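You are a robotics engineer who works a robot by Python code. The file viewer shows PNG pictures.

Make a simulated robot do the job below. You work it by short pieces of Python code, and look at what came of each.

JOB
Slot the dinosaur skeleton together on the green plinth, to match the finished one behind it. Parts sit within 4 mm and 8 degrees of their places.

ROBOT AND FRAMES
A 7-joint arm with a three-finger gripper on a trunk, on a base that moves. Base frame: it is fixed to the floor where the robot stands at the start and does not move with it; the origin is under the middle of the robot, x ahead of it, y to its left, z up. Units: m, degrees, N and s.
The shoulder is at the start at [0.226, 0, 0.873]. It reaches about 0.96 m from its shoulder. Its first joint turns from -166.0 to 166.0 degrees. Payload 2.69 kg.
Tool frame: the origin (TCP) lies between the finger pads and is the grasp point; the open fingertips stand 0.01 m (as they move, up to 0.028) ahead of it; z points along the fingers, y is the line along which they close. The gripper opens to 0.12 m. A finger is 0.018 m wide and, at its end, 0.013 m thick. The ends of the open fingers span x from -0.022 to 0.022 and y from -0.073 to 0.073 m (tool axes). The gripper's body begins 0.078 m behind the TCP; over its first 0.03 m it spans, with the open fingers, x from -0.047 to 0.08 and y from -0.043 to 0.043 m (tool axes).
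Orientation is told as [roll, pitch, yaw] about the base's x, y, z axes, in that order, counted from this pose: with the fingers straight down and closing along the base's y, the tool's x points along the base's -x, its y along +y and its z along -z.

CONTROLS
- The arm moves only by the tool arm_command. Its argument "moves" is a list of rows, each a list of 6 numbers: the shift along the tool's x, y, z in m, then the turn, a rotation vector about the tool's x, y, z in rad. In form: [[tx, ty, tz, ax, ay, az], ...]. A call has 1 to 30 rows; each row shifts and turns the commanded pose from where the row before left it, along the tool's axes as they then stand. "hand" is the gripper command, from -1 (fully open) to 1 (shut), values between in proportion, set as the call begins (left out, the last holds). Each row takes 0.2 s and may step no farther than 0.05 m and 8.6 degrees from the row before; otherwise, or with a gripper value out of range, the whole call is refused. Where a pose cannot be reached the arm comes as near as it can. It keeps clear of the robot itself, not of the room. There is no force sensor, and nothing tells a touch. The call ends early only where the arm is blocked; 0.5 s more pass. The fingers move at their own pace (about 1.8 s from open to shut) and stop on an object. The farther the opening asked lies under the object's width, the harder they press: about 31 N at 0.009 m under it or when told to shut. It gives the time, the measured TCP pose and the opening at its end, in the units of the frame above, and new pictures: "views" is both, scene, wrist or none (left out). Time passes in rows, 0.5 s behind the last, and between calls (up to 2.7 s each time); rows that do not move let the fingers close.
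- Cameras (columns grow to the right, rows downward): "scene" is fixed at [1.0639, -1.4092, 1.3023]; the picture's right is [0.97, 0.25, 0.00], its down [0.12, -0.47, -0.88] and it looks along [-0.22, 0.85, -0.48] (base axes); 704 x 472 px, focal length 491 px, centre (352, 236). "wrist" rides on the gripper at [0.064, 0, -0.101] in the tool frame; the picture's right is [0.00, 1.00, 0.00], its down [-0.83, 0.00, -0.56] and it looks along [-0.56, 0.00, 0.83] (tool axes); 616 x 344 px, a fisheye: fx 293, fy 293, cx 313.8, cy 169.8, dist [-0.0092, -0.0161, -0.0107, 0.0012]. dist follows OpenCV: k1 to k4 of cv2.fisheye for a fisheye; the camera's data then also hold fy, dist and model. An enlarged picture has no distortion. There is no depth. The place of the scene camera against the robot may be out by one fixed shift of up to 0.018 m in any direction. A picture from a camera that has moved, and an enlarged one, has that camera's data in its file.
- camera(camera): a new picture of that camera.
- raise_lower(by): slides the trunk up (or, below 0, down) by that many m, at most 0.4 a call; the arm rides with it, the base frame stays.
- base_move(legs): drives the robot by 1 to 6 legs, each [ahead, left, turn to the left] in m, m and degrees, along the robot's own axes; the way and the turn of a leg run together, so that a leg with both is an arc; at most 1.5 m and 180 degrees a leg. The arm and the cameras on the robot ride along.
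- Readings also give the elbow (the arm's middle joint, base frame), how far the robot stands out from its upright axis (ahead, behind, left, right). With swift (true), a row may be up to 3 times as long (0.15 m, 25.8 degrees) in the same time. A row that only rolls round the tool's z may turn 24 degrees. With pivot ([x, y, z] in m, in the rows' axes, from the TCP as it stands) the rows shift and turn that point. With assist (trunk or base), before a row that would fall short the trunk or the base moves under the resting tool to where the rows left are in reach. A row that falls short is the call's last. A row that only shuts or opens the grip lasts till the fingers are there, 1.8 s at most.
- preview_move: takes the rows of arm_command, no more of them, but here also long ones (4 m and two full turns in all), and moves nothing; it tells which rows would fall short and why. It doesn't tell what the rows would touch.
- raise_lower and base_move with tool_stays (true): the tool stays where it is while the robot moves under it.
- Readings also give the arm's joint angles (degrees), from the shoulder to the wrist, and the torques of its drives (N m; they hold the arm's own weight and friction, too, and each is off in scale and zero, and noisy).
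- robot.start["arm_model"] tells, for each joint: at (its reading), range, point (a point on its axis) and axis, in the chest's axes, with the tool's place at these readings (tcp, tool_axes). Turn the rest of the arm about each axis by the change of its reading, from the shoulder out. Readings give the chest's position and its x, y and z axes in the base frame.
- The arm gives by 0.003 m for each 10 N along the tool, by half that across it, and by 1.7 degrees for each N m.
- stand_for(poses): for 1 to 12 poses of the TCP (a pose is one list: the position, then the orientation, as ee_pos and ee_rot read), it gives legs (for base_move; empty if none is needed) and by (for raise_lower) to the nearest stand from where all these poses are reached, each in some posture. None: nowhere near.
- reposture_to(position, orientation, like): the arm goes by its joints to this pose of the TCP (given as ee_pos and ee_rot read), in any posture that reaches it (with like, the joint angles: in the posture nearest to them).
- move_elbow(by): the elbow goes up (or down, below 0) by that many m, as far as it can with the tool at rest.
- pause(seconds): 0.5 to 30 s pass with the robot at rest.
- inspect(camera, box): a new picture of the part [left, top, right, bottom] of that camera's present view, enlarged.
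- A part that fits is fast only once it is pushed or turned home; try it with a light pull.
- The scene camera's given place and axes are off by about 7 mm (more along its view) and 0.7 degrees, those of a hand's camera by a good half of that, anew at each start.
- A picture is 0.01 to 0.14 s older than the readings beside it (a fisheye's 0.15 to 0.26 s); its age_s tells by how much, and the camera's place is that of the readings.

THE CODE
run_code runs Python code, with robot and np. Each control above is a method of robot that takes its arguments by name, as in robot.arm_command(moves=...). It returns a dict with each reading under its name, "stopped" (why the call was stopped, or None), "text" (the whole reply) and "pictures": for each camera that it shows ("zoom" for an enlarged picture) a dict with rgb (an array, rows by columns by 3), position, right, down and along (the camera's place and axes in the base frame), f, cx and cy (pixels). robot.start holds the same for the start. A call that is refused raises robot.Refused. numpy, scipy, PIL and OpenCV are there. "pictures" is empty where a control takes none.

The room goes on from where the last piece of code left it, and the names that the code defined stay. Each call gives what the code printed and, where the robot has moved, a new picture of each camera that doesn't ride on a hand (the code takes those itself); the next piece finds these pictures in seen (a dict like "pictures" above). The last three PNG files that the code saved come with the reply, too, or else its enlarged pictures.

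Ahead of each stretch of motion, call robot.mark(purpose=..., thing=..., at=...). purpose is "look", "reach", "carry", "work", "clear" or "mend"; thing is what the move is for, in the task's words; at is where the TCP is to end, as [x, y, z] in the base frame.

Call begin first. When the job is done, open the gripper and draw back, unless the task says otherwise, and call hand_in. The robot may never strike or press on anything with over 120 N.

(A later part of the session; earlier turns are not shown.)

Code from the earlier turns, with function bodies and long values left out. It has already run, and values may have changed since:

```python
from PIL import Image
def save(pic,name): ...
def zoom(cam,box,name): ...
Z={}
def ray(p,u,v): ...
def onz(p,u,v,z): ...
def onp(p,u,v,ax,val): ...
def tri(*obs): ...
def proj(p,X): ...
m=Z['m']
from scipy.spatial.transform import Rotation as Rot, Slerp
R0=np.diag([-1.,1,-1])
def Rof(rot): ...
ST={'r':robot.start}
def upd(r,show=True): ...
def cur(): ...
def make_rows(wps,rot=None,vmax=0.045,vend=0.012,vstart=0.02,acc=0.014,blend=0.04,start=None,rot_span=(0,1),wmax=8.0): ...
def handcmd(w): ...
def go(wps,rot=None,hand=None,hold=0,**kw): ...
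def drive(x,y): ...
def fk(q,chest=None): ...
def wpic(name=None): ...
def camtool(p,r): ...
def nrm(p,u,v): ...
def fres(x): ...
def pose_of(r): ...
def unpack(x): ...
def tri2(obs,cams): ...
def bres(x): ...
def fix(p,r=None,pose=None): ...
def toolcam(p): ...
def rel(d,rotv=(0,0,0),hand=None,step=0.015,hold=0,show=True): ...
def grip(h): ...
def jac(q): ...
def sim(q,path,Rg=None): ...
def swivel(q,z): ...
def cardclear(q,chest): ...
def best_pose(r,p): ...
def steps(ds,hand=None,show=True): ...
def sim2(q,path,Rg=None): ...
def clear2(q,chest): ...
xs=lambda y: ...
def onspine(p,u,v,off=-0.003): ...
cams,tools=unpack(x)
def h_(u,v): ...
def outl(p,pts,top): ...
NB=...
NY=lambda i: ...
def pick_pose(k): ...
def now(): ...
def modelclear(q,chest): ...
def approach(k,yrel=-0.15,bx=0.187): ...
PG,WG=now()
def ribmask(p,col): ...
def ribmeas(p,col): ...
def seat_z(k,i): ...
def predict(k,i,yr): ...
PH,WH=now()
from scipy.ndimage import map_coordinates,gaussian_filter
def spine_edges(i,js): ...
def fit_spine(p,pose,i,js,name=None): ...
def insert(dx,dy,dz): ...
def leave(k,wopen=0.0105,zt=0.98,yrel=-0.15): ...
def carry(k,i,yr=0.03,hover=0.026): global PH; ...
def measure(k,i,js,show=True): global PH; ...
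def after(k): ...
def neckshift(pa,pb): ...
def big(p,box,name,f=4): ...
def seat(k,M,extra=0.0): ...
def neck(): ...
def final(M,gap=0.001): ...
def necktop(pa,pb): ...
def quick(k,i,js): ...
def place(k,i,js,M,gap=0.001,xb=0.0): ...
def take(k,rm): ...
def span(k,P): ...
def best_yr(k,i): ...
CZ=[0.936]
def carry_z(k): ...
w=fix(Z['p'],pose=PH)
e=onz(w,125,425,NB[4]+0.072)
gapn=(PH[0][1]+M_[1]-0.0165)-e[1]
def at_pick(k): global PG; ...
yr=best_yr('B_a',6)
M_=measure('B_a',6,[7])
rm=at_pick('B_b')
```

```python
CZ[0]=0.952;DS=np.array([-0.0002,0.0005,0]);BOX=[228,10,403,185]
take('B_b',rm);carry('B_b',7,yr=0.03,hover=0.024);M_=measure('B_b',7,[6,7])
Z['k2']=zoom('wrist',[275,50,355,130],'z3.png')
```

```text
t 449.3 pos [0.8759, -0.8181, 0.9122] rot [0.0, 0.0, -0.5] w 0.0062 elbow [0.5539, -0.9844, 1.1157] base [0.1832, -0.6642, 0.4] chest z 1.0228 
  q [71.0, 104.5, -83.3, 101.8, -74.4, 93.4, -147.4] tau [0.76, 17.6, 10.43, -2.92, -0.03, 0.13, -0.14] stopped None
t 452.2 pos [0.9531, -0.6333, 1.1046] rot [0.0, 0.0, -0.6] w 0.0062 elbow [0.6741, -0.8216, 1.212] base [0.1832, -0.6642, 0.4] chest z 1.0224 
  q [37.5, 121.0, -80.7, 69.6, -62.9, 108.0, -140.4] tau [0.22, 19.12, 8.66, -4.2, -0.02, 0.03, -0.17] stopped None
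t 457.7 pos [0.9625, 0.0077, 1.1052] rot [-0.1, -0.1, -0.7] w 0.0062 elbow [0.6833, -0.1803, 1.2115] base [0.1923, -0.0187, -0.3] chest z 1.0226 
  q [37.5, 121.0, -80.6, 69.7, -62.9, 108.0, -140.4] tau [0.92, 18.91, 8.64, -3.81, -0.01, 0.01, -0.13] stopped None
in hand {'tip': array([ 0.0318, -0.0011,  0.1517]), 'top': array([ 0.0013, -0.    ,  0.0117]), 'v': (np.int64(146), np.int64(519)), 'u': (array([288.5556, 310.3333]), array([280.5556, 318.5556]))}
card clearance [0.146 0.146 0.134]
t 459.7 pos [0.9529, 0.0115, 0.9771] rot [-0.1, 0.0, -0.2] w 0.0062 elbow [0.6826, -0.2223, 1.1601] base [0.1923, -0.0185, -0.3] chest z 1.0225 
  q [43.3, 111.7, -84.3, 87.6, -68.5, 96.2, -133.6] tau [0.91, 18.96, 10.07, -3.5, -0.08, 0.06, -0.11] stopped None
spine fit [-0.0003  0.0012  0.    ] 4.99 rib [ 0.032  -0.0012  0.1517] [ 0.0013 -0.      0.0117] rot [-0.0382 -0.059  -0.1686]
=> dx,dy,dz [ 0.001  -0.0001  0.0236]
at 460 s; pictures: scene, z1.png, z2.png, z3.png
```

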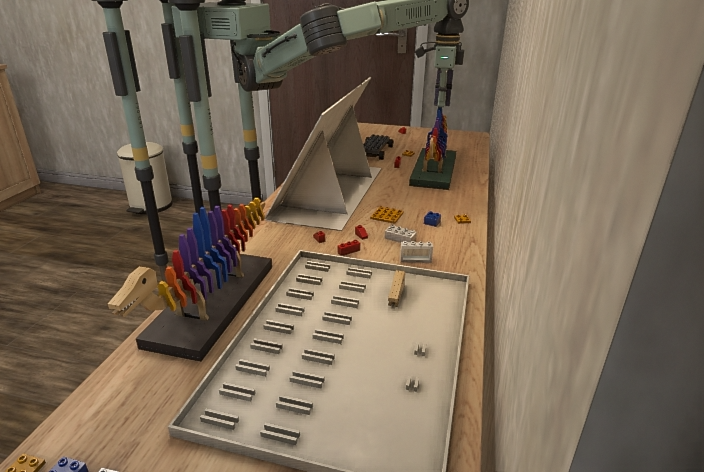

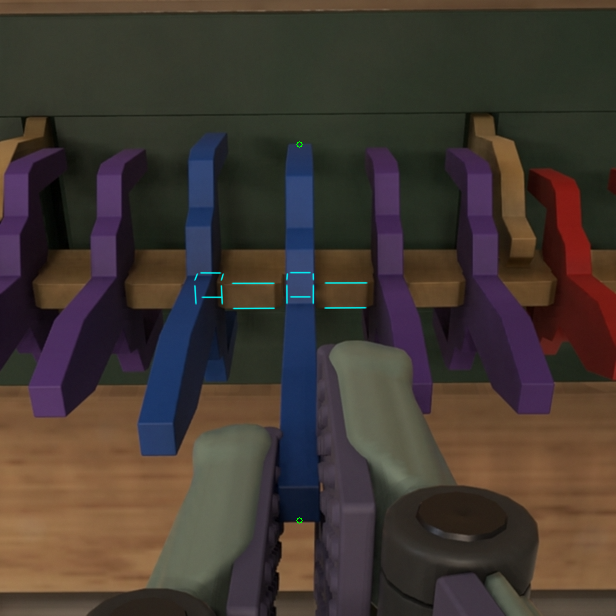

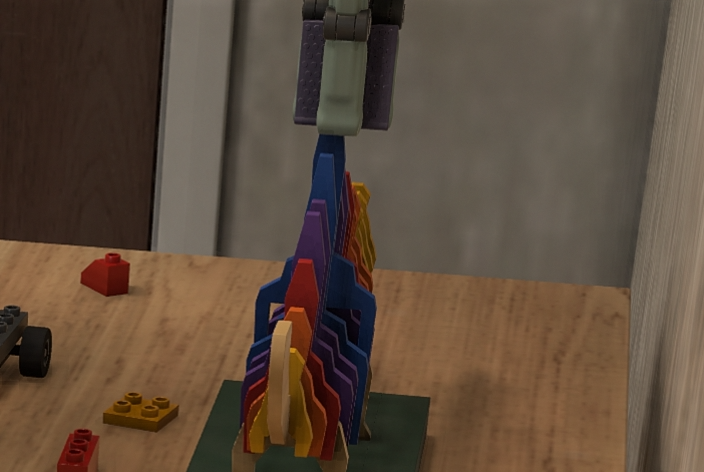

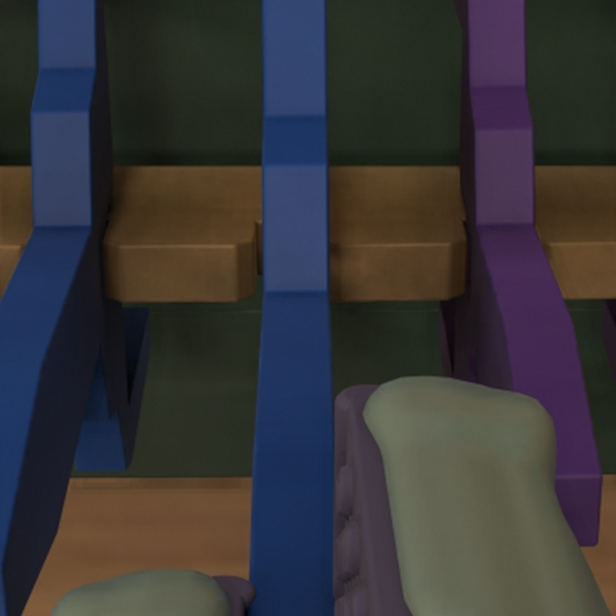

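```python
wk=fix(Z['k2'],pose=PH);w=fix(Z['p'],pose=PH)
tt=NB[7]+0.0093
yn=(onz(wk,238,272,tt)[1]+0.0050+onz(wk,450,272,tt)[1]+0.005-0.0222+onz(wk,119,272,tt)[1]-0.005+0.0222)/3;yn2=onz(wk,255,250,tt-0.003)[1]+0.0032
rmm=ribmeas(Z['p'],'B');ry=((PH[0]+PH[1]@rmm['tip'])[1]*0.63+(PH[0]+PH[1]@rmm['top'])[1]*0.37)
dy=(yn+yn2)/2-ry;print(yn,yn2,ry,dy)
gapn=(PH[0][1]+dy-0.0165)-onz(w,175,437,NB[6]+0.0883)[1];print('gap',gapn)
assert gapn>0.001 and abs(dy)<0.002
steps([[0.0005,dy*0.7,-0.002],[0.0002,dy*0.3,-0.003],[0,0,-0.002],[0,0,0],[0,0,0]])
Z['k3']=zoom('wrist',[275,50,355,130],'z1.png')
M2,scv,img,_=quick('B_b',7,[6,7])
```

```text
0.009457509082971416 0.00948260639949783 0.010504153294967915 -0.0010340955537332924
gap 0.003378312510404456
t 460.8 pos [0.9534, 0.0111, 0.9685] rot [0.0, 0.0, -0.2] w 0.0062 elbow [0.6812, -0.223, 1.1557] base [0.1923, -0.0185, -0.3] chest z 1.0226 
  q [43.4, 111.2, -84.7, 87.9, -68.9, 95.7, -133.5] tau [0.65, 19.2, 9.73, -3.49, -0.1, 0.14, -0.17] stopped None
  fit [0.0002 0.0009 0.    ] 5.64 M [ 0.0001 -0.0001  0.0161] tip [ 0.032  -0.0011  0.1517]
at 461 s; pictures: scene, z1.png
```

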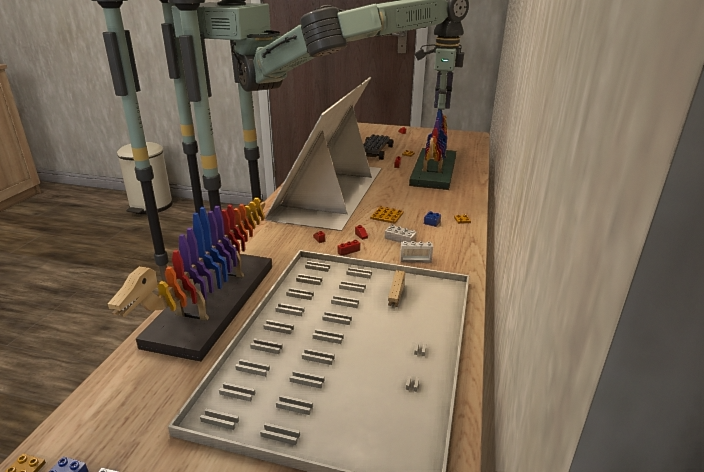

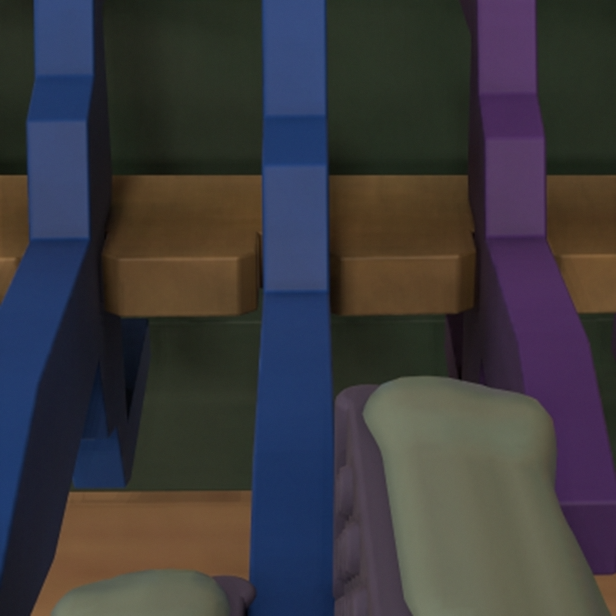

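```python
final((0,-0.0005,M2[2]),gap=0.0003)
M3,scv,img,rm3=quick('B_b',7,[6,7]);Image.fromarray(img).save('z1.png')
Z['sk']=zoom('scene',[370,260,430,320],'z2.png')
Z['ms']=zoom('scene',[100,258,190,326],'z3.png')
```

```text
t 462.5 pos [0.9544, 0.0113, 0.953] rot [-0.1, 0.0, -0.2] w 0.0062 elbow [0.6821, -0.2288, 1.1548] base [0.1923, -0.0185, -0.3] chest z 1.023 
  q [43.8, 110.7, -86.2, 89.2, -69.4, 93.9, -133.3] tau [0.64, 18.85, 10.0, -3.68, -0.03, 0.15, -0.17] stopped None
  fit [0.0005 0.0009 0.    ] 5.21 M [0.0003 0.0001 0.0009] tip [ 0.032  -0.0012  0.1517]
at 463 s; pictures: scene, z1.png, z2.png, z3.png
```

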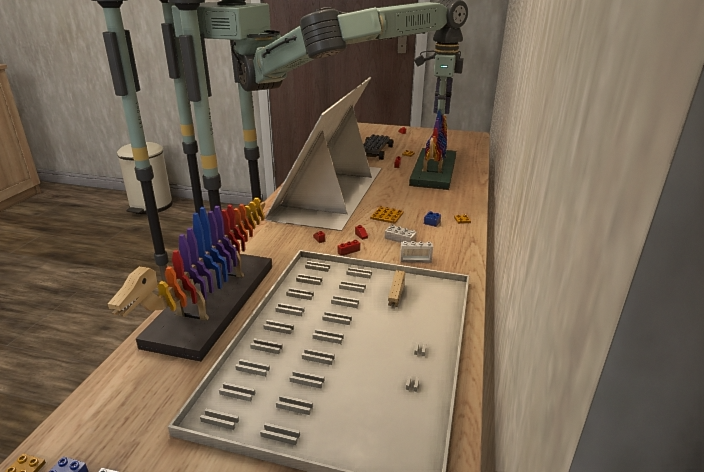

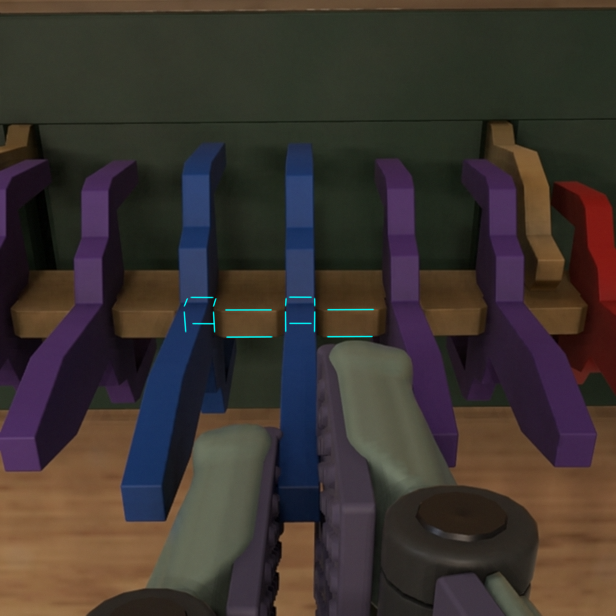

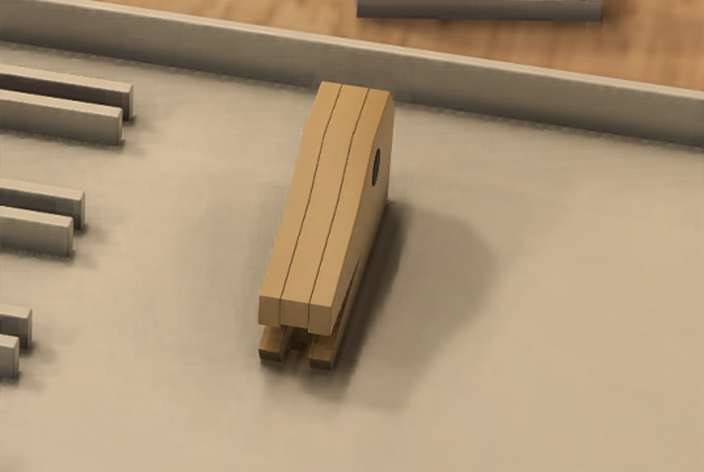

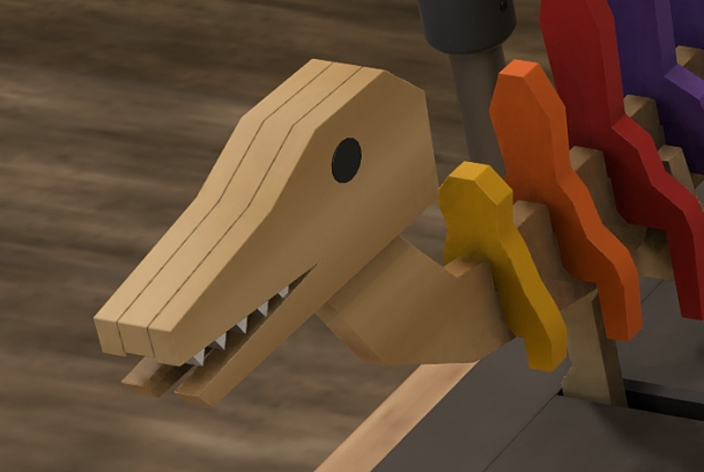

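```python
mf=fix(m);xm=(onz(mf,210,404,0.779)[0]+onz(mf,380,435,0.779)[0])/2;print('model centre x',xm)
ms=fix(Z['ms'])
r1=onp(ms,472,171,0,xm);r2=onp(ms,519,69,0,xm);print('rib1 top',r1,'rib2 top',r2)
ref=np.array([r1[1],r1[2]-0.0283])
def rel_(uv,off):return np.round((onp(ms,*uv,0,xm+off)[1:]-ref)*1000,1).tolist()
names=dict(snout_top=(172,333),snout_bot=(177,366),brow1=(272,211),brow2=(315,131),crown_back=(384,70),back_up=(425,91),back_low=(438,200),jaw_tip=(213,407),eye=(347,160),mouth=(317,264))
for k,uv in names.items():print(k,rel_(uv,0.0095))
print('middle ply top',rel_((338,62),-0.0035),rel_((362,66),0.0035),'left cheek',rel_((313,59),-0.0095))
for k,uv in dict(neck_back=(404,238),neck_v=(456,277),neck_front=(331,299),neck_f2=(382,362)).items():print(k,rel_(uv,0.003))
sk=fix(Z['sk']);w9b=fix(Z['w9b'],pose=tools[9])
print('tray: crown back -x',tri((sk,323,82),(w9b,462,216)),'+x',tri((sk,390,92),(w9b,443,272)))
print('snout top -x',tri((sk,259,295),(w9b,169,195)),'+x',tri((sk,330,306),(w9b,155,248)))
w9c=fix(Z['w9c'],pose=tools[9]);n1=onp(w9c,392,242,0,1.0138)
print('neck',[np.round((onp(w9c,*uv,0,1.0138)[1:]-n1[1:])*1000,1).tolist() for uv in [(100,370),(197,370),(232,320),(320,268),(115,325),(210,257)]])
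```

```text
model centre x 0.6446056963930287
rib1 top [ 0.6446 -0.8992  0.8823] rib2 top [ 0.6446 -0.8781  0.8948]
snout_top [-98.2, 58.5]
snout_bot [-99.1, 51.7]
brow1 [-67.6, 64.8]
brow2 [-52.0, 72.9]
crown_back [-30.1, 73.3]
back_up [-20.1, 62.2]
back_low [-23.2, 38.0]
jaw_tip [-93.5, 38.2]
eye [-45.5, 62.1]
mouth [-59.6, 47.2]
middle ply top [-27.1, 71.1] [-28.9, 72.5] left cheek [-26.8, 70.7]
neck_back [-27.6, 30.4]
neck_v [-15.2, 12.1]
neck_front [-51.1, 31.7]
neck_f2 [-41.6, 9.3]
tray: crown back -x (array([ 0.9489, -0.6411,  0.7959]), [0.0001, 0.0001]) +x (array([ 0.9649, -0.6399,  0.7954]), [0.0004, 0.0004])
snout top -x (array([ 0.9481, -0.7114,  0.7833]), [0.0004, 0.0004]) +x (array([ 0.9639, -0.7109,  0.7828]), [0.0003, 0.0003])
neck [[-49.7, 49.5], [-29.3, 49.5], [-27.7, 31.5], [-14.0, 11.0], [-52.7, 33.3], [-40.9, 6.4]]
at 463 s; pictures: none, as the robot has not moved
```

```python
for k,uv in names.items():print(k,rel_(uv,0.0083))
P,_=now();p=P[0];by=ST['r']['robot x, y, heading'][1]
robot.mark(purpose='clear',thing='blue rib',at=[0.957,round(by-0.15,3),1.0])
rows=[[0]*6]+make_rows([p+[0,0,0.04]],vmax=0.02,vstart=0.006,acc=0.008,vend=0.02,start=P)
rows+=make_rows([[p[0],p[1],1.012],[0.9605,by-0.15,1.0]],rot=[0,0,-90.7],start=(p+[0,0,0.04],P[1]),blend=0.02,wmax=8.5,vstart=0.018,vend=0.008)
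print(len(rows),robot.preview_move(moves=rows)['text'])
upd(robot.arm_command(moves=rows,hand=handcmd(0.0097)))
Z['c1']=zoom('scene',[385,85,502,163],'z2.png')
robot.mark(purpose='reach',thing='skull',at=[0.9565,-0.652,0.8013])
drive(0.187,-0.502)
P,_=now()
go([[0.9565,-0.652,0.90],[0.9565,-0.652,0.835]],rot=[0,0,-90.7],hand=handcmd(0.032),vmax=0.035,vend=0.006,acc=0.01,vstart=0.015,start=P,hold=2)
PK,WK=now();print(PK[0])
Z['sk1']=zoom('wrist',[255,40,375,220],'z1.png')
```

```text
snout_top [-97.0, 57.4]
snout_bot [-97.9, 50.6]
brow1 [-66.3, 63.7]
brow2 [-50.6, 71.8]
crown_back [-28.7, 72.2]
back_up [-18.6, 61.1]
back_low [-21.8, 36.8]
jaw_tip [-92.3, 37.0]
eye [-44.1, 61.0]
mouth [-58.3, 46.1]
17 every row is in reach
t 466.4 pos [0.9607, -0.1697, 0.9998] rot [-0.3, 0.3, -90.5] w 0.0099 elbow [0.6203, -0.2811, 1.1717] base [0.1923, -0.0185, -0.3] chest z 1.0222 
  q [57.5, 113.9, -86.3, 78.0, -66.9, 98.3, -66.7] tau [-0.28, 20.04, 9.47, -3.94, -0.1, 0.05, -0.21] stopped None
t 470.5 pos [0.9581, -0.6493, 0.9991] rot [-0.3, 0.3, -90.0] w 0.0099 elbow [0.6202, -0.7568, 1.1725] base [0.1898, -0.4979, -0.2] chest z 1.0225 
  q [57.5, 113.9, -86.3, 78.0, -66.9, 98.3, -66.9] tau [-0.18, 20.35, 9.51, -3.36, 0.01, 0.11, -0.17] stopped None
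t 472.5 pos [0.9571, -0.6496, 0.8349] rot [0.2, -0.1, -90.7] w 0.032 elbow [0.6195, -0.7857, 1.0962] base [0.1898, -0.4976, -0.2] chest z 1.0223 
  q [59.7, 102.4, -95.9, 88.5, -77.6, 84.5, -61.7] tau [0.38, 20.53, 10.46, -2.74, -0.05, 0.13, -0.09] stopped None
[ 0.9571 -0.65    0.8351]
at 473 s; pictures: scene, z2.png, z1.png
```

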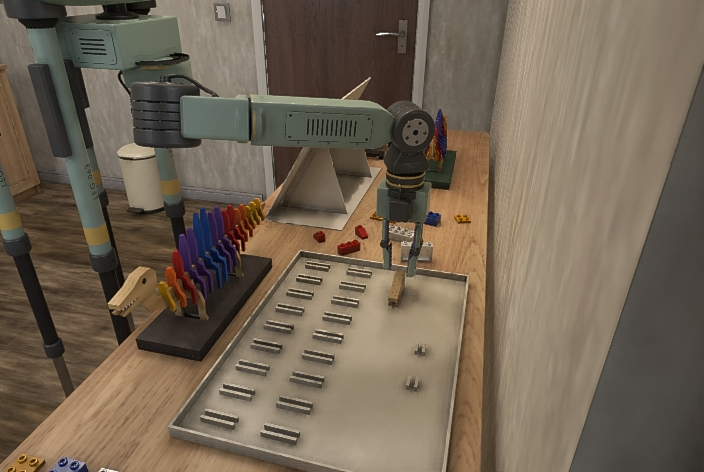

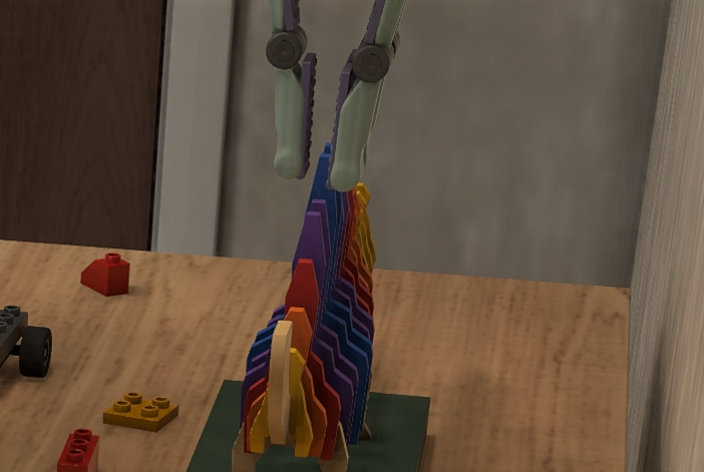

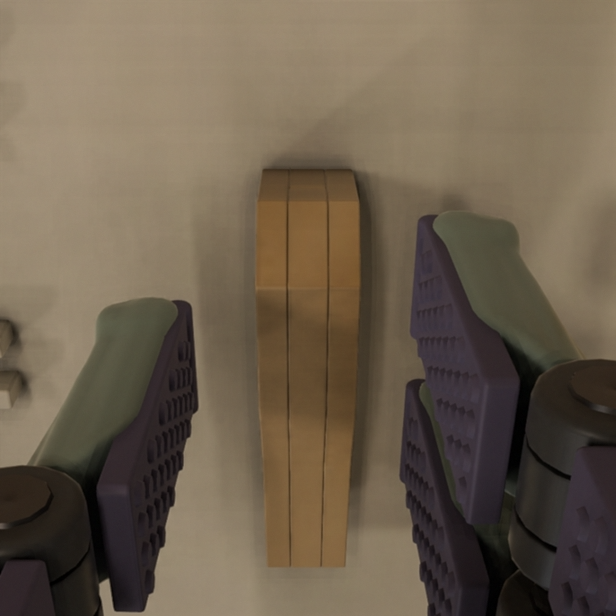

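```python
w=fix(Z['sk1'],pose=PK)
cb=[onz(w,u,288,0.7965) for u in (256,288,328,361)];print(cb)
sn=[onz(w,u,566,0.7825) for u in (268,346)];print(sn)
print('back_up',onz(w,308,201,0.7855),'back_low',onz(w,308,170,0.762))
c_=(cb[0]+cb[3])/2;s_=(sn[0]+sn[1])/2;yaw=-np.degrees(np.arctan2(c_[0]-s_[0],c_[1]-s_[1]));print(c_,s_,yaw)
g=c_+(s_-c_)*0.0116/0.069;g[2]=0.8013;print(g)
go([g],rot=[0,0,-90+yaw],vmax=0.015,vstart=0.008,vend=0.005,acc=0.005,start=PK,hold=1)
Z['sk2']=zoom('wrist',[255,40,375,260],'z1.png')
grip(1)
Z['sk2s']=zoom('scene',[360,250,440,330],'z2.png')
```

```text
[array([ 0.9498, -0.6432,  0.7965]), array([ 0.9549, -0.6432,  0.7965]), array([ 0.9612, -0.6433,  0.7965]), array([ 0.9665, -0.6433,  0.7965])]
[array([ 0.9491, -0.7126,  0.7825]), array([ 0.9657, -0.7127,  0.7825])]
back_up [ 0.9581 -0.6328  0.7855] back_low [ 0.9581 -0.6347  0.762 ]
[ 0.9581 -0.6432  0.7965] [ 0.9574 -0.7127  0.7825] -0.5944916864818277
[ 0.958  -0.6549  0.8013]
t 473.9 pos [0.957, -0.6545, 0.8018] rot [0.1, -0.1, -90.7] w 0.032 elbow [0.624, -0.7875, 1.0826] base [0.1898, -0.4976, -0.2] chest z 1.0223 
  q [59.7, 99.9, -98.3, 88.5, -80.0, 82.0, -61.9] tau [0.89, 21.34, 10.65, -2.31, -0.13, 0.03, -0.07] stopped None
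t 474.9 pos [0.9572, -0.6545, 0.802] rot [0.1, 0.4, -90.7] w 0.0163 elbow [0.6237, -0.7926, 1.0778] base [0.1898, -0.4976, -0.2] chest z 1.0223 
  q [59.8, 99.7, -98.1, 88.2, -79.6, 82.1, -62.3] tau [0.46, 20.72, 10.35, -2.49, -0.05, 0.09, -0.15] stopped None
at 475 s; pictures: scene, z1.png, z2.png
```

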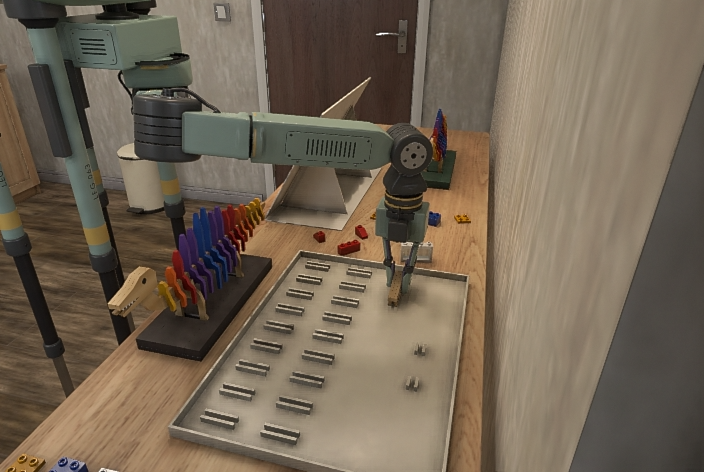

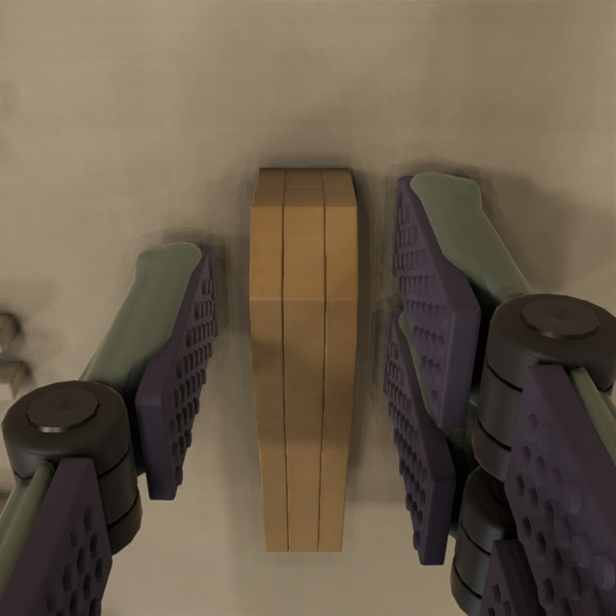

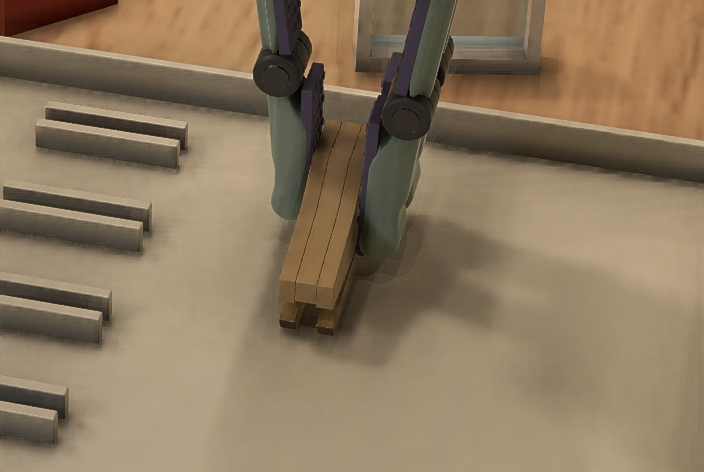

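```python
robot.mark(purpose='carry',thing='skull',at=[0.950,-0.163,0.9313])
P,_=now();bx,by,_h=ST['r']['robot x, y, heading']
go([[P[0][0],P[0][1],0.93],[0.950+bx-0.187,by+0.06,0.99]],rot=[0,0,-90],blend=0.06,vmax=0.04,vstart=0.008,acc=0.012,vend=0.012,start=P,hold=1)
Z['sk3']=zoom('wrist',[255,40,375,260],'z3.png')
Pq,_=now();Z['sk3s']=robot.inspect(camera='scene',box=[370,130,450,210])['pictures']['zoom']
assert 0.014<ST['r']['grip_width']<0.018
drive(0.187,-0.163-0.06-0.004)
P,_=now()
go([[0.950,-0.163,0.968]],rot=[0,0,-89.9],vmax=0.012,vstart=0.008,vend=0.004,acc=0.004,start=P,hold=2)
PS,WS=now();print(PS[0],Rot.from_matrix(PS[1]@R0).as_euler('xyz',degrees=True),clear2(ST['r']['joint angles'],ST['r']['chest position']))
Z['n1']=zoom('wrist',[265,10,365,170],'z1.png')
Z['n1s']=zoom('scene',[402,105,472,165],'z2.png')
```

```text
t 478.0 pos [0.9543, -0.4349, 0.9898] rot [-0.1, -0.2, -90.1] w 0.0163 elbow [0.6906, -0.6761, 1.1721] base [0.1898, -0.4976, -0.2] chest z 1.023 
  q [38.8, 113.7, -85.5, 84.4, -66.8, 96.6, -41.9] tau [0.9, 18.96, 9.31, -3.8, -0.18, 0.05, -0.12] stopped None
t 480.7 pos [0.951, -0.1643, 0.9888] rot [-0.1, -0.2, -90.1] w 0.0163 elbow [0.6843, -0.4079, 1.1722] base [0.1834, -0.2291, -0.2] chest z 1.0233 
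  q [38.8, 113.7, -85.5, 84.4, -66.8, 96.6, -41.9] tau [0.64, 18.94, 10.11, -3.63, -0.02, 0.01, -0.2] stopped None
t 482.0 pos [0.9502, -0.1634, 0.9684] rot [-0.1, -0.2, -90.1] w 0.0163 elbow [0.6897, -0.4082, 1.1636] base [0.1834, -0.2288, -0.2] chest z 1.0233 
  q [39.2, 112.3, -86.5, 86.4, -67.9, 94.8, -40.9] tau [-0.02, 19.14, 9.82, -4.06, -0.04, 0.19, -0.21] stopped None
[ 0.9504 -0.163   0.9687] [ -0.0799  -0.2187 -90.0527] [0.151 0.151 0.145]
at 482 s; pictures: scene, z3.png, z1.png, z2.png
```

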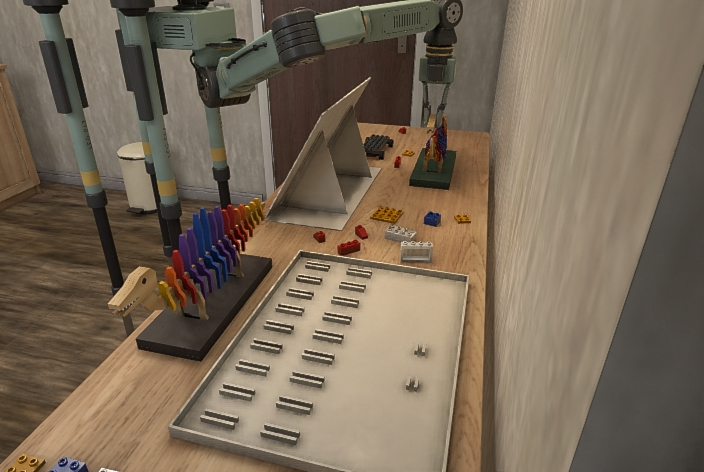

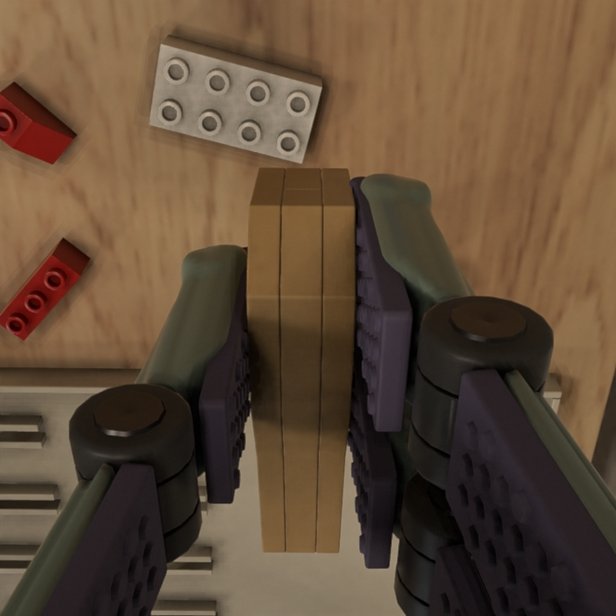

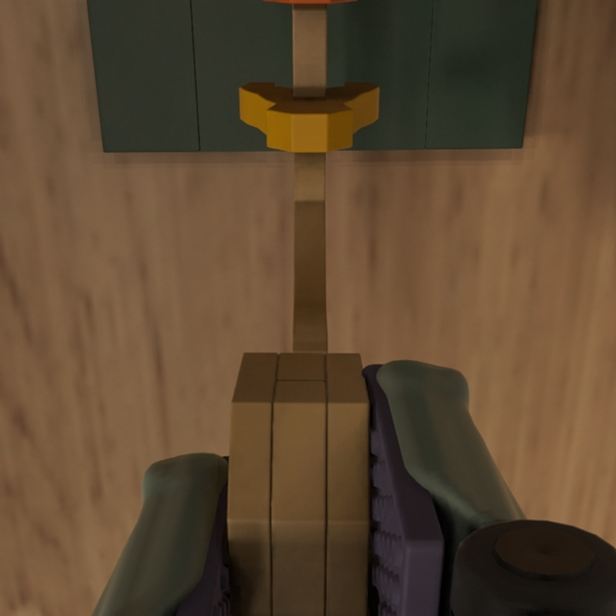

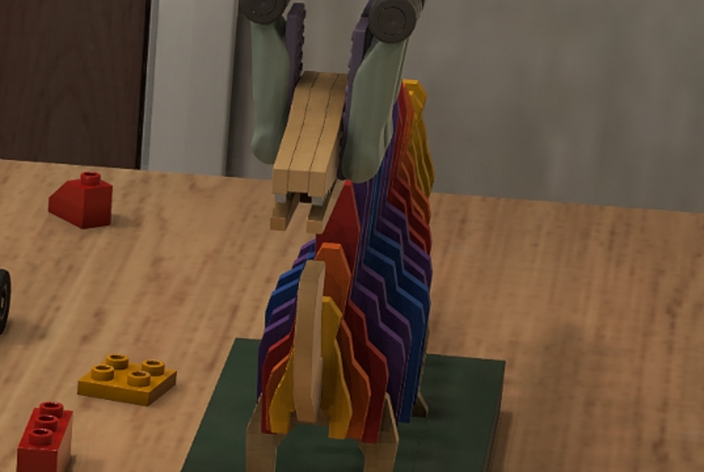

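```python
def edge_u(p,v0,v1,u,r=4,dark=False):
    im=np.asarray(p['rgb']).astype(float)[v0:v1].mean(0)
    g=-gaussian_filter(im.sum(1),0.8) if dark else np.linalg.norm(gaussian_filter(im,(0.9,0),order=(1,0)),axis=1)
    j=u-r+int(np.argmax(g[u-r:u+r+1]));den=g[j-1]-2*g[j]+g[j+1]
    return j+(0.5*(g[j-1]-g[j+1])/den if den else 0)
Z['n2']=zoom('wrist',[285,40,345,135],'z1.png')
p=Z['n1'];w=fix(p,pose=PS)
for (v0,v1,z_) in [(30,80,0.8637),(160,195,0.8655),(205,225,0.8675),(295,312,0.885)]:
    ul,ur=edge_u(p,v0,v1,294),edge_u(p,v0,v1,327);A_,B_=onz(w,ul,(v0+v1)/2,z_),onz(w,ur,(v0+v1)/2,z_);print('neck',v0,(A_+B_)/2,B_[0]-A_[0])
ul,ur=edge_u(p,340,351,292),edge_u(p,340,351,328);A_,B_=onp(w,ul,345.5,1,-0.1515),onp(w,ur,345.5,1,-0.1515);print('tab',(A_+B_)/2,B_[0]-A_[0])
print('valley',onz(w,310,201,0.866),'rib1 top',onz(w,310,132,0.8828),'rib1 foot of spike',onz(w,310,97,0.8637))
zb=PS[0][2]-0.0398
for v0,v1,l_,r_,z_ in [(356,362,278,326,zb+0.002),(392,400,273,327,zb+0.022),(505,518,272,326,zb+0.033)]:
    ul,ur=edge_u(p,v0,v1,l_,dark=True),edge_u(p,v0,v1,r_,dark=True);A_,B_=onz(w,ul,(v0+v1)/2,z_),onz(w,ur,(v0+v1)/2,z_);print('ply',(A_+B_)/2,B_[0]-A_[0])
print('crown_back',onz(w,299,522,zb+0.0345),'back_up',onz(w,300,402,zb+0.0235),'back_low',onz(w,302,353,zb))
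w3=fix(Z['sk3'],pose=PS);print('snout',onz(w3,301,552,zb+0.0205),'crown',onz(w3,301.5,297,zb+0.0345))
hs=fix(Z['n1s']);print('scene jaws',onp(hs,278,228,1,-0.216),onp(hs,314,231,1,-0.216),'neck top front',onp(hs,312,268,1,-0.172))
```

```text
neck 30 [ 0.9509 -0.1107  0.8637] 0.006006350015237305
neck 160 [ 0.9511 -0.1308  0.8655] 0.006041015896424806
neck 205 [ 0.9511 -0.1372  0.8675] 0.005933723890150011
neck 295 [ 0.9512 -0.1489  0.885 ] 0.0059176871476794846
tab [ 0.9513 -0.1515  0.9009] 0.005962448767596551
valley [ 0.9512 -0.1349  0.866 ] rib1 top [ 0.9512 -0.1208  0.8828] rib1 foot of spike [ 0.9511 -0.1174  0.8637]
ply [ 0.9501 -0.1436  0.9309] 0.006646373793911309
ply [ 0.9501 -0.1414  0.9509] 0.006567383502323665
ply [ 0.95   -0.1517  0.9619] 0.006729764930282434
crown_back [ 0.9501 -0.1523  0.9634] back_up [ 0.9501 -0.1416  0.9524] back_low [ 0.9502 -0.1434  0.9289]
snout [ 0.9499 -0.2235  0.9494] crown [ 0.9502 -0.1522  0.9634]
scene jaws [ 0.9432 -0.216   0.931 ] [ 0.9545 -0.216   0.931 ] neck top front [ 0.9508 -0.172   0.9056]
at 482 s; pictures: z1.png
```

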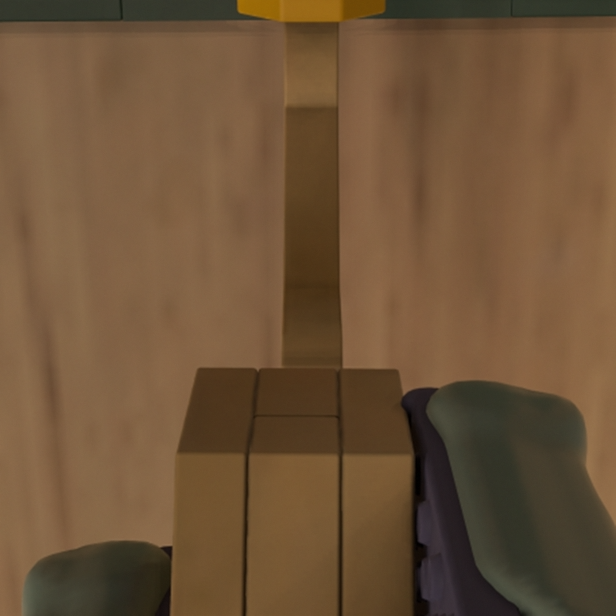

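```python
steps([[0.0006,0.0011,-0.005,0,0,0.2],[0.0006,0.0011,-0.006,0,0,0.2],[0,0,-0.005],[0,0,-0.0035],[0,0,-0.002],[0,0,0],[0,0,0]])
def skull_meas(name='z1.png'):
    global PS
    PS,_=now();p=zoom('wrist',[265,10,365,170],name);Z['n3']=p;w=fix(p,pose=PS)
    zb=PS[0][2]-0.0398;out=[]
    for y_,z_ in [(-0.111,0.8637),(-0.130,0.8655),(-0.139,0.872),(-0.144,0.879)]:
        q=proj(w,[[PS[0][0]-0.003,y_,z_],[PS[0][0]+0.003,y_,z_]]);v=int(q[0][1])
        if v>345 or v<8:continue
        ul,ur=edge_u(p,v-6,v+6,int(round(q[0][0])),r=8),edge_u(p,v-6,v+6,int(round(q[1][0])),r=8);A_,B_=onz(w,ul,v,z_),onz(w,ur,v,z_);out.append((A_[0]+B_[0])/2);print('neck',v,round(out[-1],5),round(B_[0]-A_[0],4))
    for v0,v1,l_,r_,z_ in [(356,362,278,326,zb+0.002),(505,518,272,326,zb+0.033)]:
        ul,ur=edge_u(p,v0,v1,l_,dark=True),edge_u(p,v0,v1,r_,dark=True);A_,B_=onz(w,ul,(v0+v1)/2,z_),onz(w,ur,(v0+v1)/2,z_);print('ply',round((A_[0]+B_[0])/2,5),round(B_[0]-A_[0],4))
    print(PS[0],Rot.from_matrix(PS[1]@R0).as_euler('xyz',degrees=True));return w
w=skull_meas()
Z['n3s']=zoom('scene',[402,105,472,165],'z2.png')
```

```text
t 483.5 pos [0.9489, -0.1616, 0.9477] rot [-0.1, -0.3, -89.6] w 0.0163 elbow [0.6965, -0.4105, 1.1536] base [0.1834, -0.2288, -0.2] chest z 1.0233 
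  q [39.1, 110.8, -87.9, 87.8, -69.4, 93.0, -40.7] tau [0.75, 19.48, 10.1, -3.49, -0.06, 0.12, -0.18] stopped None
neck 79 0.94891 0.0059
neck 205 0.94919 0.0058
neck 269 0.94916 0.0058
neck 311 0.94918 0.0059
ply 0.94899 0.0066
ply 0.94893 0.0067
[ 0.9494 -0.1612  0.947 ] [ -0.0586  -0.273  -89.5759]
at 484 s; pictures: scene, z1.png, z2.png
```

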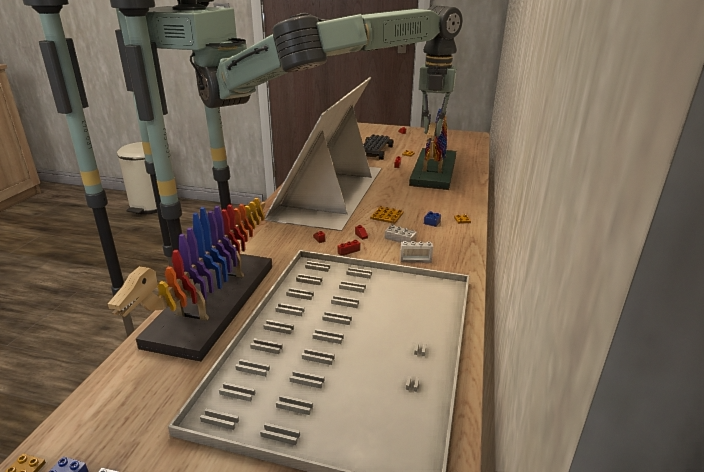

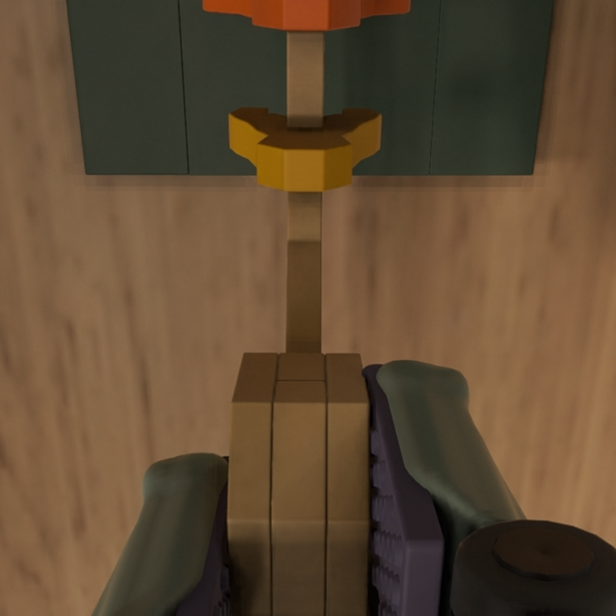

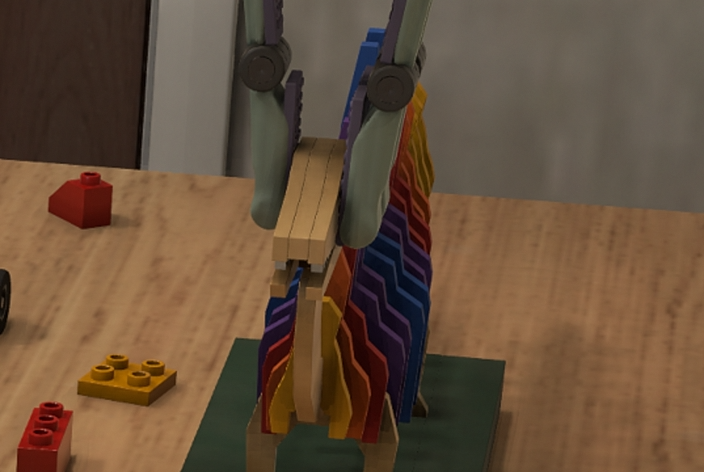

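```python
zb=PS[0][2]-0.0398
r1y=onz(w,305,170,0.8828)[1];print('rib1',r1y,'valley',onz(w,305,240,0.866)[1]-r1y,'crown',onz(w,299,522,zb+0.0345)[1]-r1y,'back_up',onz(w,300,402,zb+0.0235)[1]-r1y,'back_low',onz(w,302,353,zb)[1]-r1y)
steps([[0.00035,0.0002,-0.001],[0,0,-0.0015],[0,0,-0.0015],[0,0,-0.0015],[0,0,-0.001],[0,0,0],[0,0,0]])
w=skull_meas()
Z['n4s']=zoom('scene',[402,105,472,165],'z2.png')
```

```text
rib1 -0.12141431729353104 valley -0.01404015899495055 crown -0.02906640365107814 back_up -0.01837264417383759 back_low -0.02019758625416472
t 485.0 pos [0.9505, -0.1603, 0.9414] rot [-0.1, -0.3, -89.7] w 0.0163 elbow [0.6943, -0.4119, 1.1473] base [0.1834, -0.2288, -0.2] chest z 1.0233 
  q [39.0, 110.3, -88.3, 87.9, -69.8, 92.6, -40.6] tau [0.28, 18.82, 9.3, -3.5, -0.04, 0.06, -0.16] stopped None
neck 80 0.9502 0.0071
neck 210 0.9493 0.006
neck 276 0.9494 0.0059
neck 318 0.94944 0.0058
ply 0.95036 0.0067
ply 0.9503 0.0067
[ 0.9508 -0.1615  0.9417] [ -0.075   -0.277  -89.6839]
at 485 s; pictures: scene, z1.png, z2.png
```

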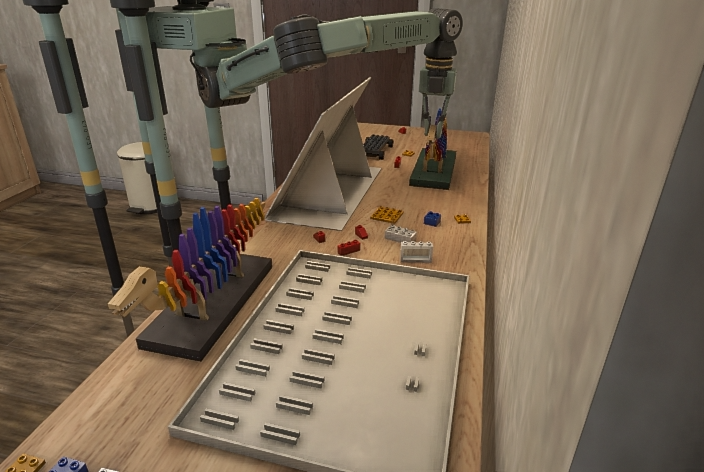

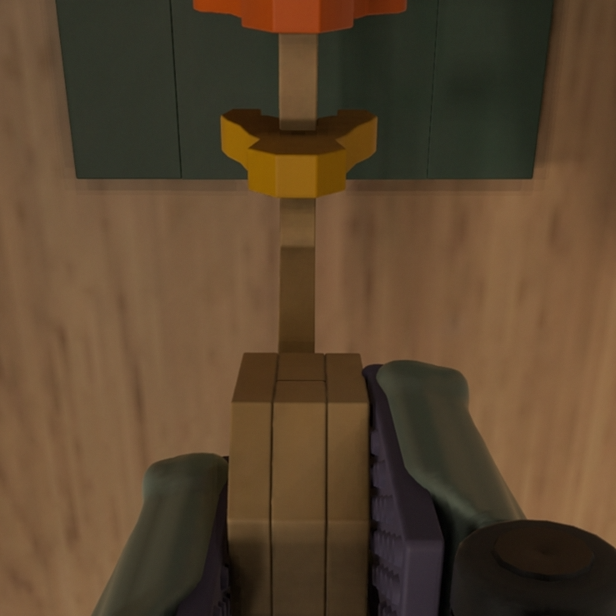

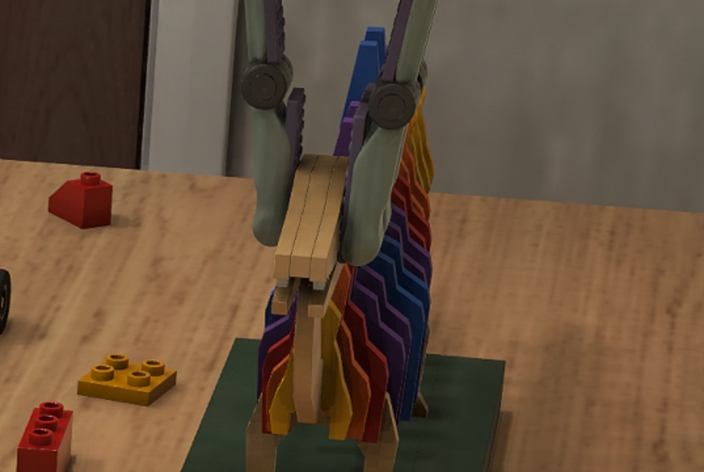

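```python
def topblue(p):
    M=ribmask(p,'B')[:80,340:400];return int(np.nonzero(M.sum(1)>5)[0][0])
print(topblue(Z['n3s']),topblue(Z['n4s']))
steps([[-0.0004,0,0.0008],[-0.0004,0,0],[0,0,0],[0,0,0]])
w=skull_meas()
Z['n5s']=zoom('scene',[402,105,472,165],'z2.png');print(topblue(Z['n5s']))
```

```text
29 28
t 485.9 pos [0.9505, -0.1619, 0.9416] rot [-0.1, -0.3, -89.7] w 0.0163 elbow [0.6943, -0.4119, 1.1473] base [0.1834, -0.2288, -0.2] chest z 1.0233 
  q [39.2, 110.4, -88.2, 88.2, -69.7, 92.5, -40.5] tau [0.37, 19.2, 9.54, -3.42, -0.1, 0.15, -0.15] stopped None
neck 79 0.94896 0.0059
neck 209 0.949 0.006
neck 275 0.949 0.0058
neck 317 0.94892 0.0058
ply 0.94947 0.0067
ply 0.94944 0.0067
[ 0.9499 -0.1617  0.9416] [ -0.1237  -0.2705 -89.6484]
29
at 486 s; pictures: scene, z1.png, z2.png
```

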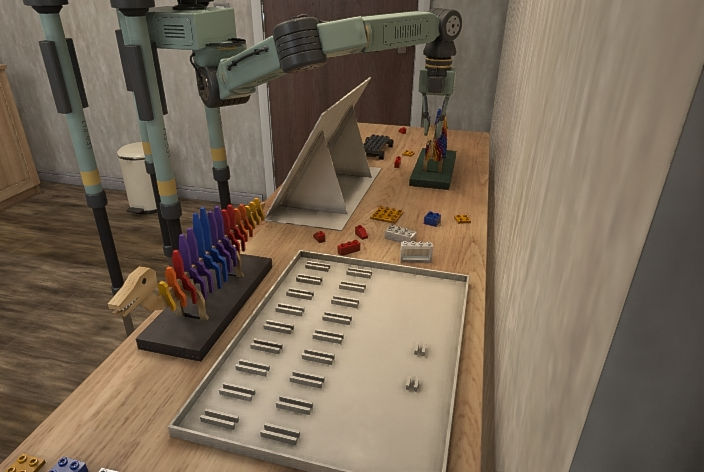

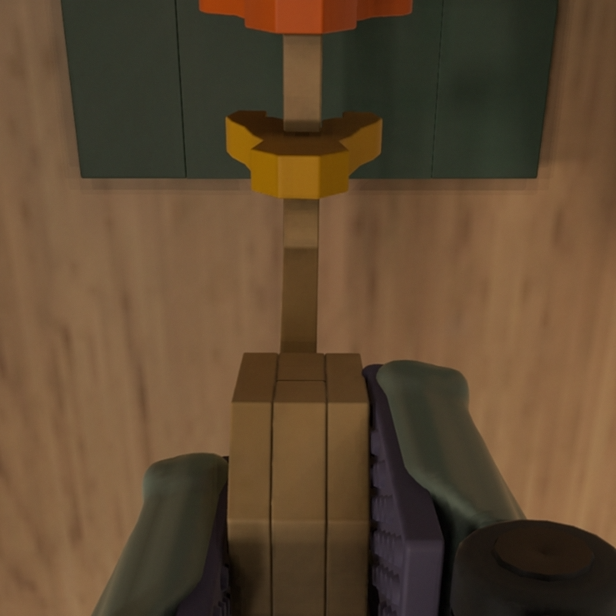

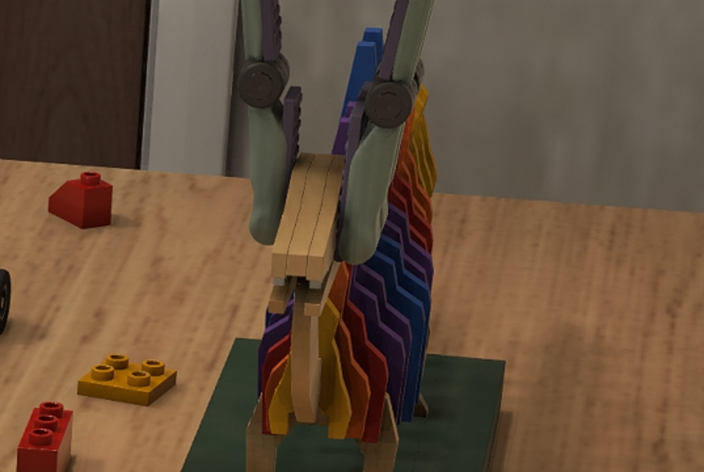

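```python
steps([[-0.0003,0,0.0002],[-0.00025,0,0],[0,0,0],[0,0,0]])
w=skull_meas()
Z['n6s']=zoom('scene',[402,105,472,165],'z2.png');print(topblue(Z['n6s']))
```

```text
t 486.8 pos [0.9499, -0.1609, 0.9417] rot [-0.1, -0.1, -89.6] w 0.0163 elbow [0.6943, -0.4119, 1.1473] base [0.1834, -0.2288, -0.2] chest z 1.0233 
  q [39.1, 110.4, -88.2, 88.2, -69.7, 92.6, -40.4] tau [0.45, 19.12, 9.63, -3.48, -0.03, 0.12, -0.12] stopped None
neck 86 0.94938 0.0061
neck 215 0.94941 0.006
neck 281 0.94932 0.0059
neck 323 0.94921 0.0059
ply 0.94954 0.0067
ply 0.94946 0.0067
[ 0.9499 -0.1609  0.9415] [ -0.0296  -0.1893 -89.5951]
28
at 487 s; pictures: scene, z1.png, z2.png
```

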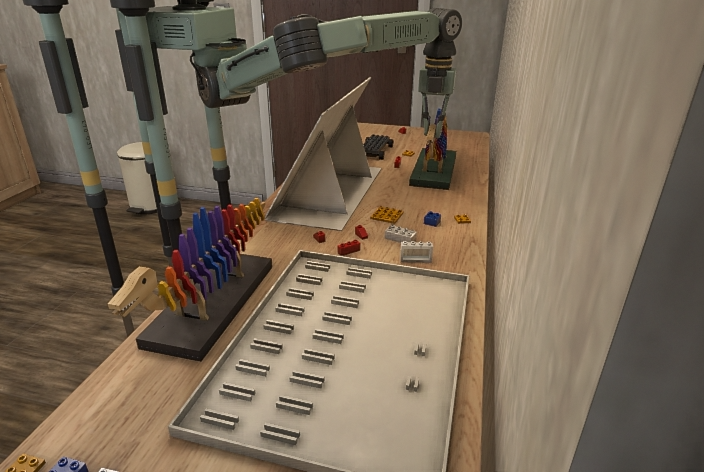

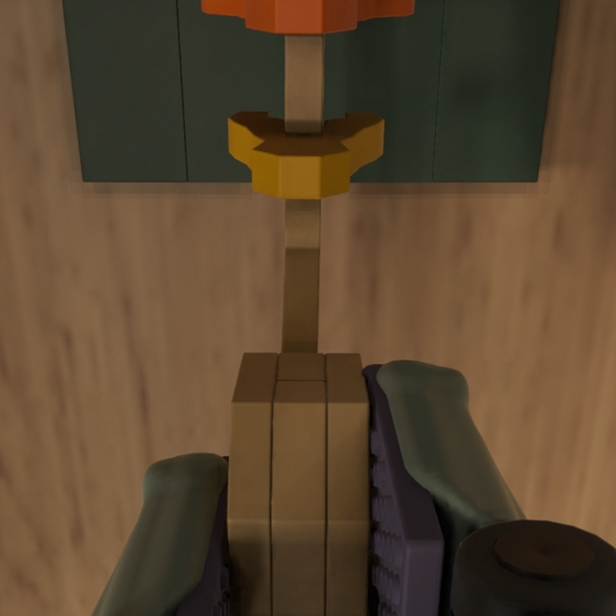

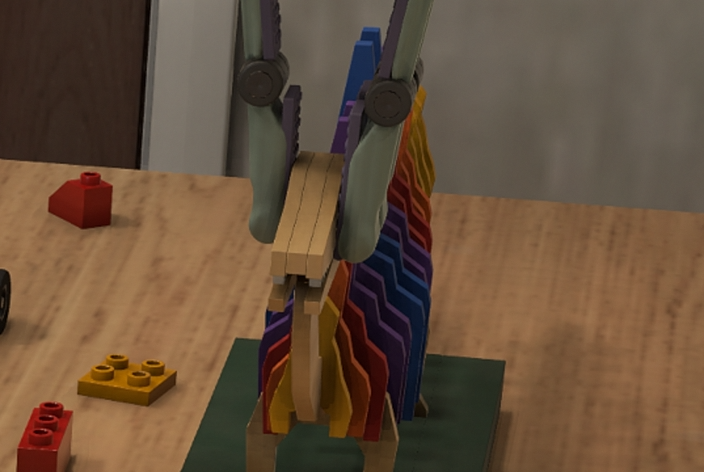

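```python
steps([[0,0,0.0008],[0,0,0.0007],[0,0,0],[0,0,0]])
w=skull_meas()
Z['n7s']=zoom('scene',[402,105,472,165],'z2.png');print(topblue(Z['n7s']))
```

```text
t 487.7 pos [0.9498, -0.1596, 0.9423] rot [-0.1, -0.1, -89.6] w 0.0163 elbow [0.6958, -0.4127, 1.1499] base [0.1834, -0.2288, -0.2] chest z 1.0233 
  q [39.1, 110.5, -88.1, 88.2, -69.6, 92.6, -40.4] tau [0.33, 19.77, 10.01, -3.69, -0.1, 0.14, -0.16] stopped None
neck 97 0.94986 0.006
neck 224 0.95014 0.0057
neck 288 0.95006 0.006
neck 331 0.95009 0.0059
ply 0.94949 0.0067
ply 0.94943 0.0067
[ 0.9499 -0.1593  0.9428] [ -0.0951  -0.1654 -89.5992]
29
at 488 s; pictures: scene, z1.png, z2.png
```

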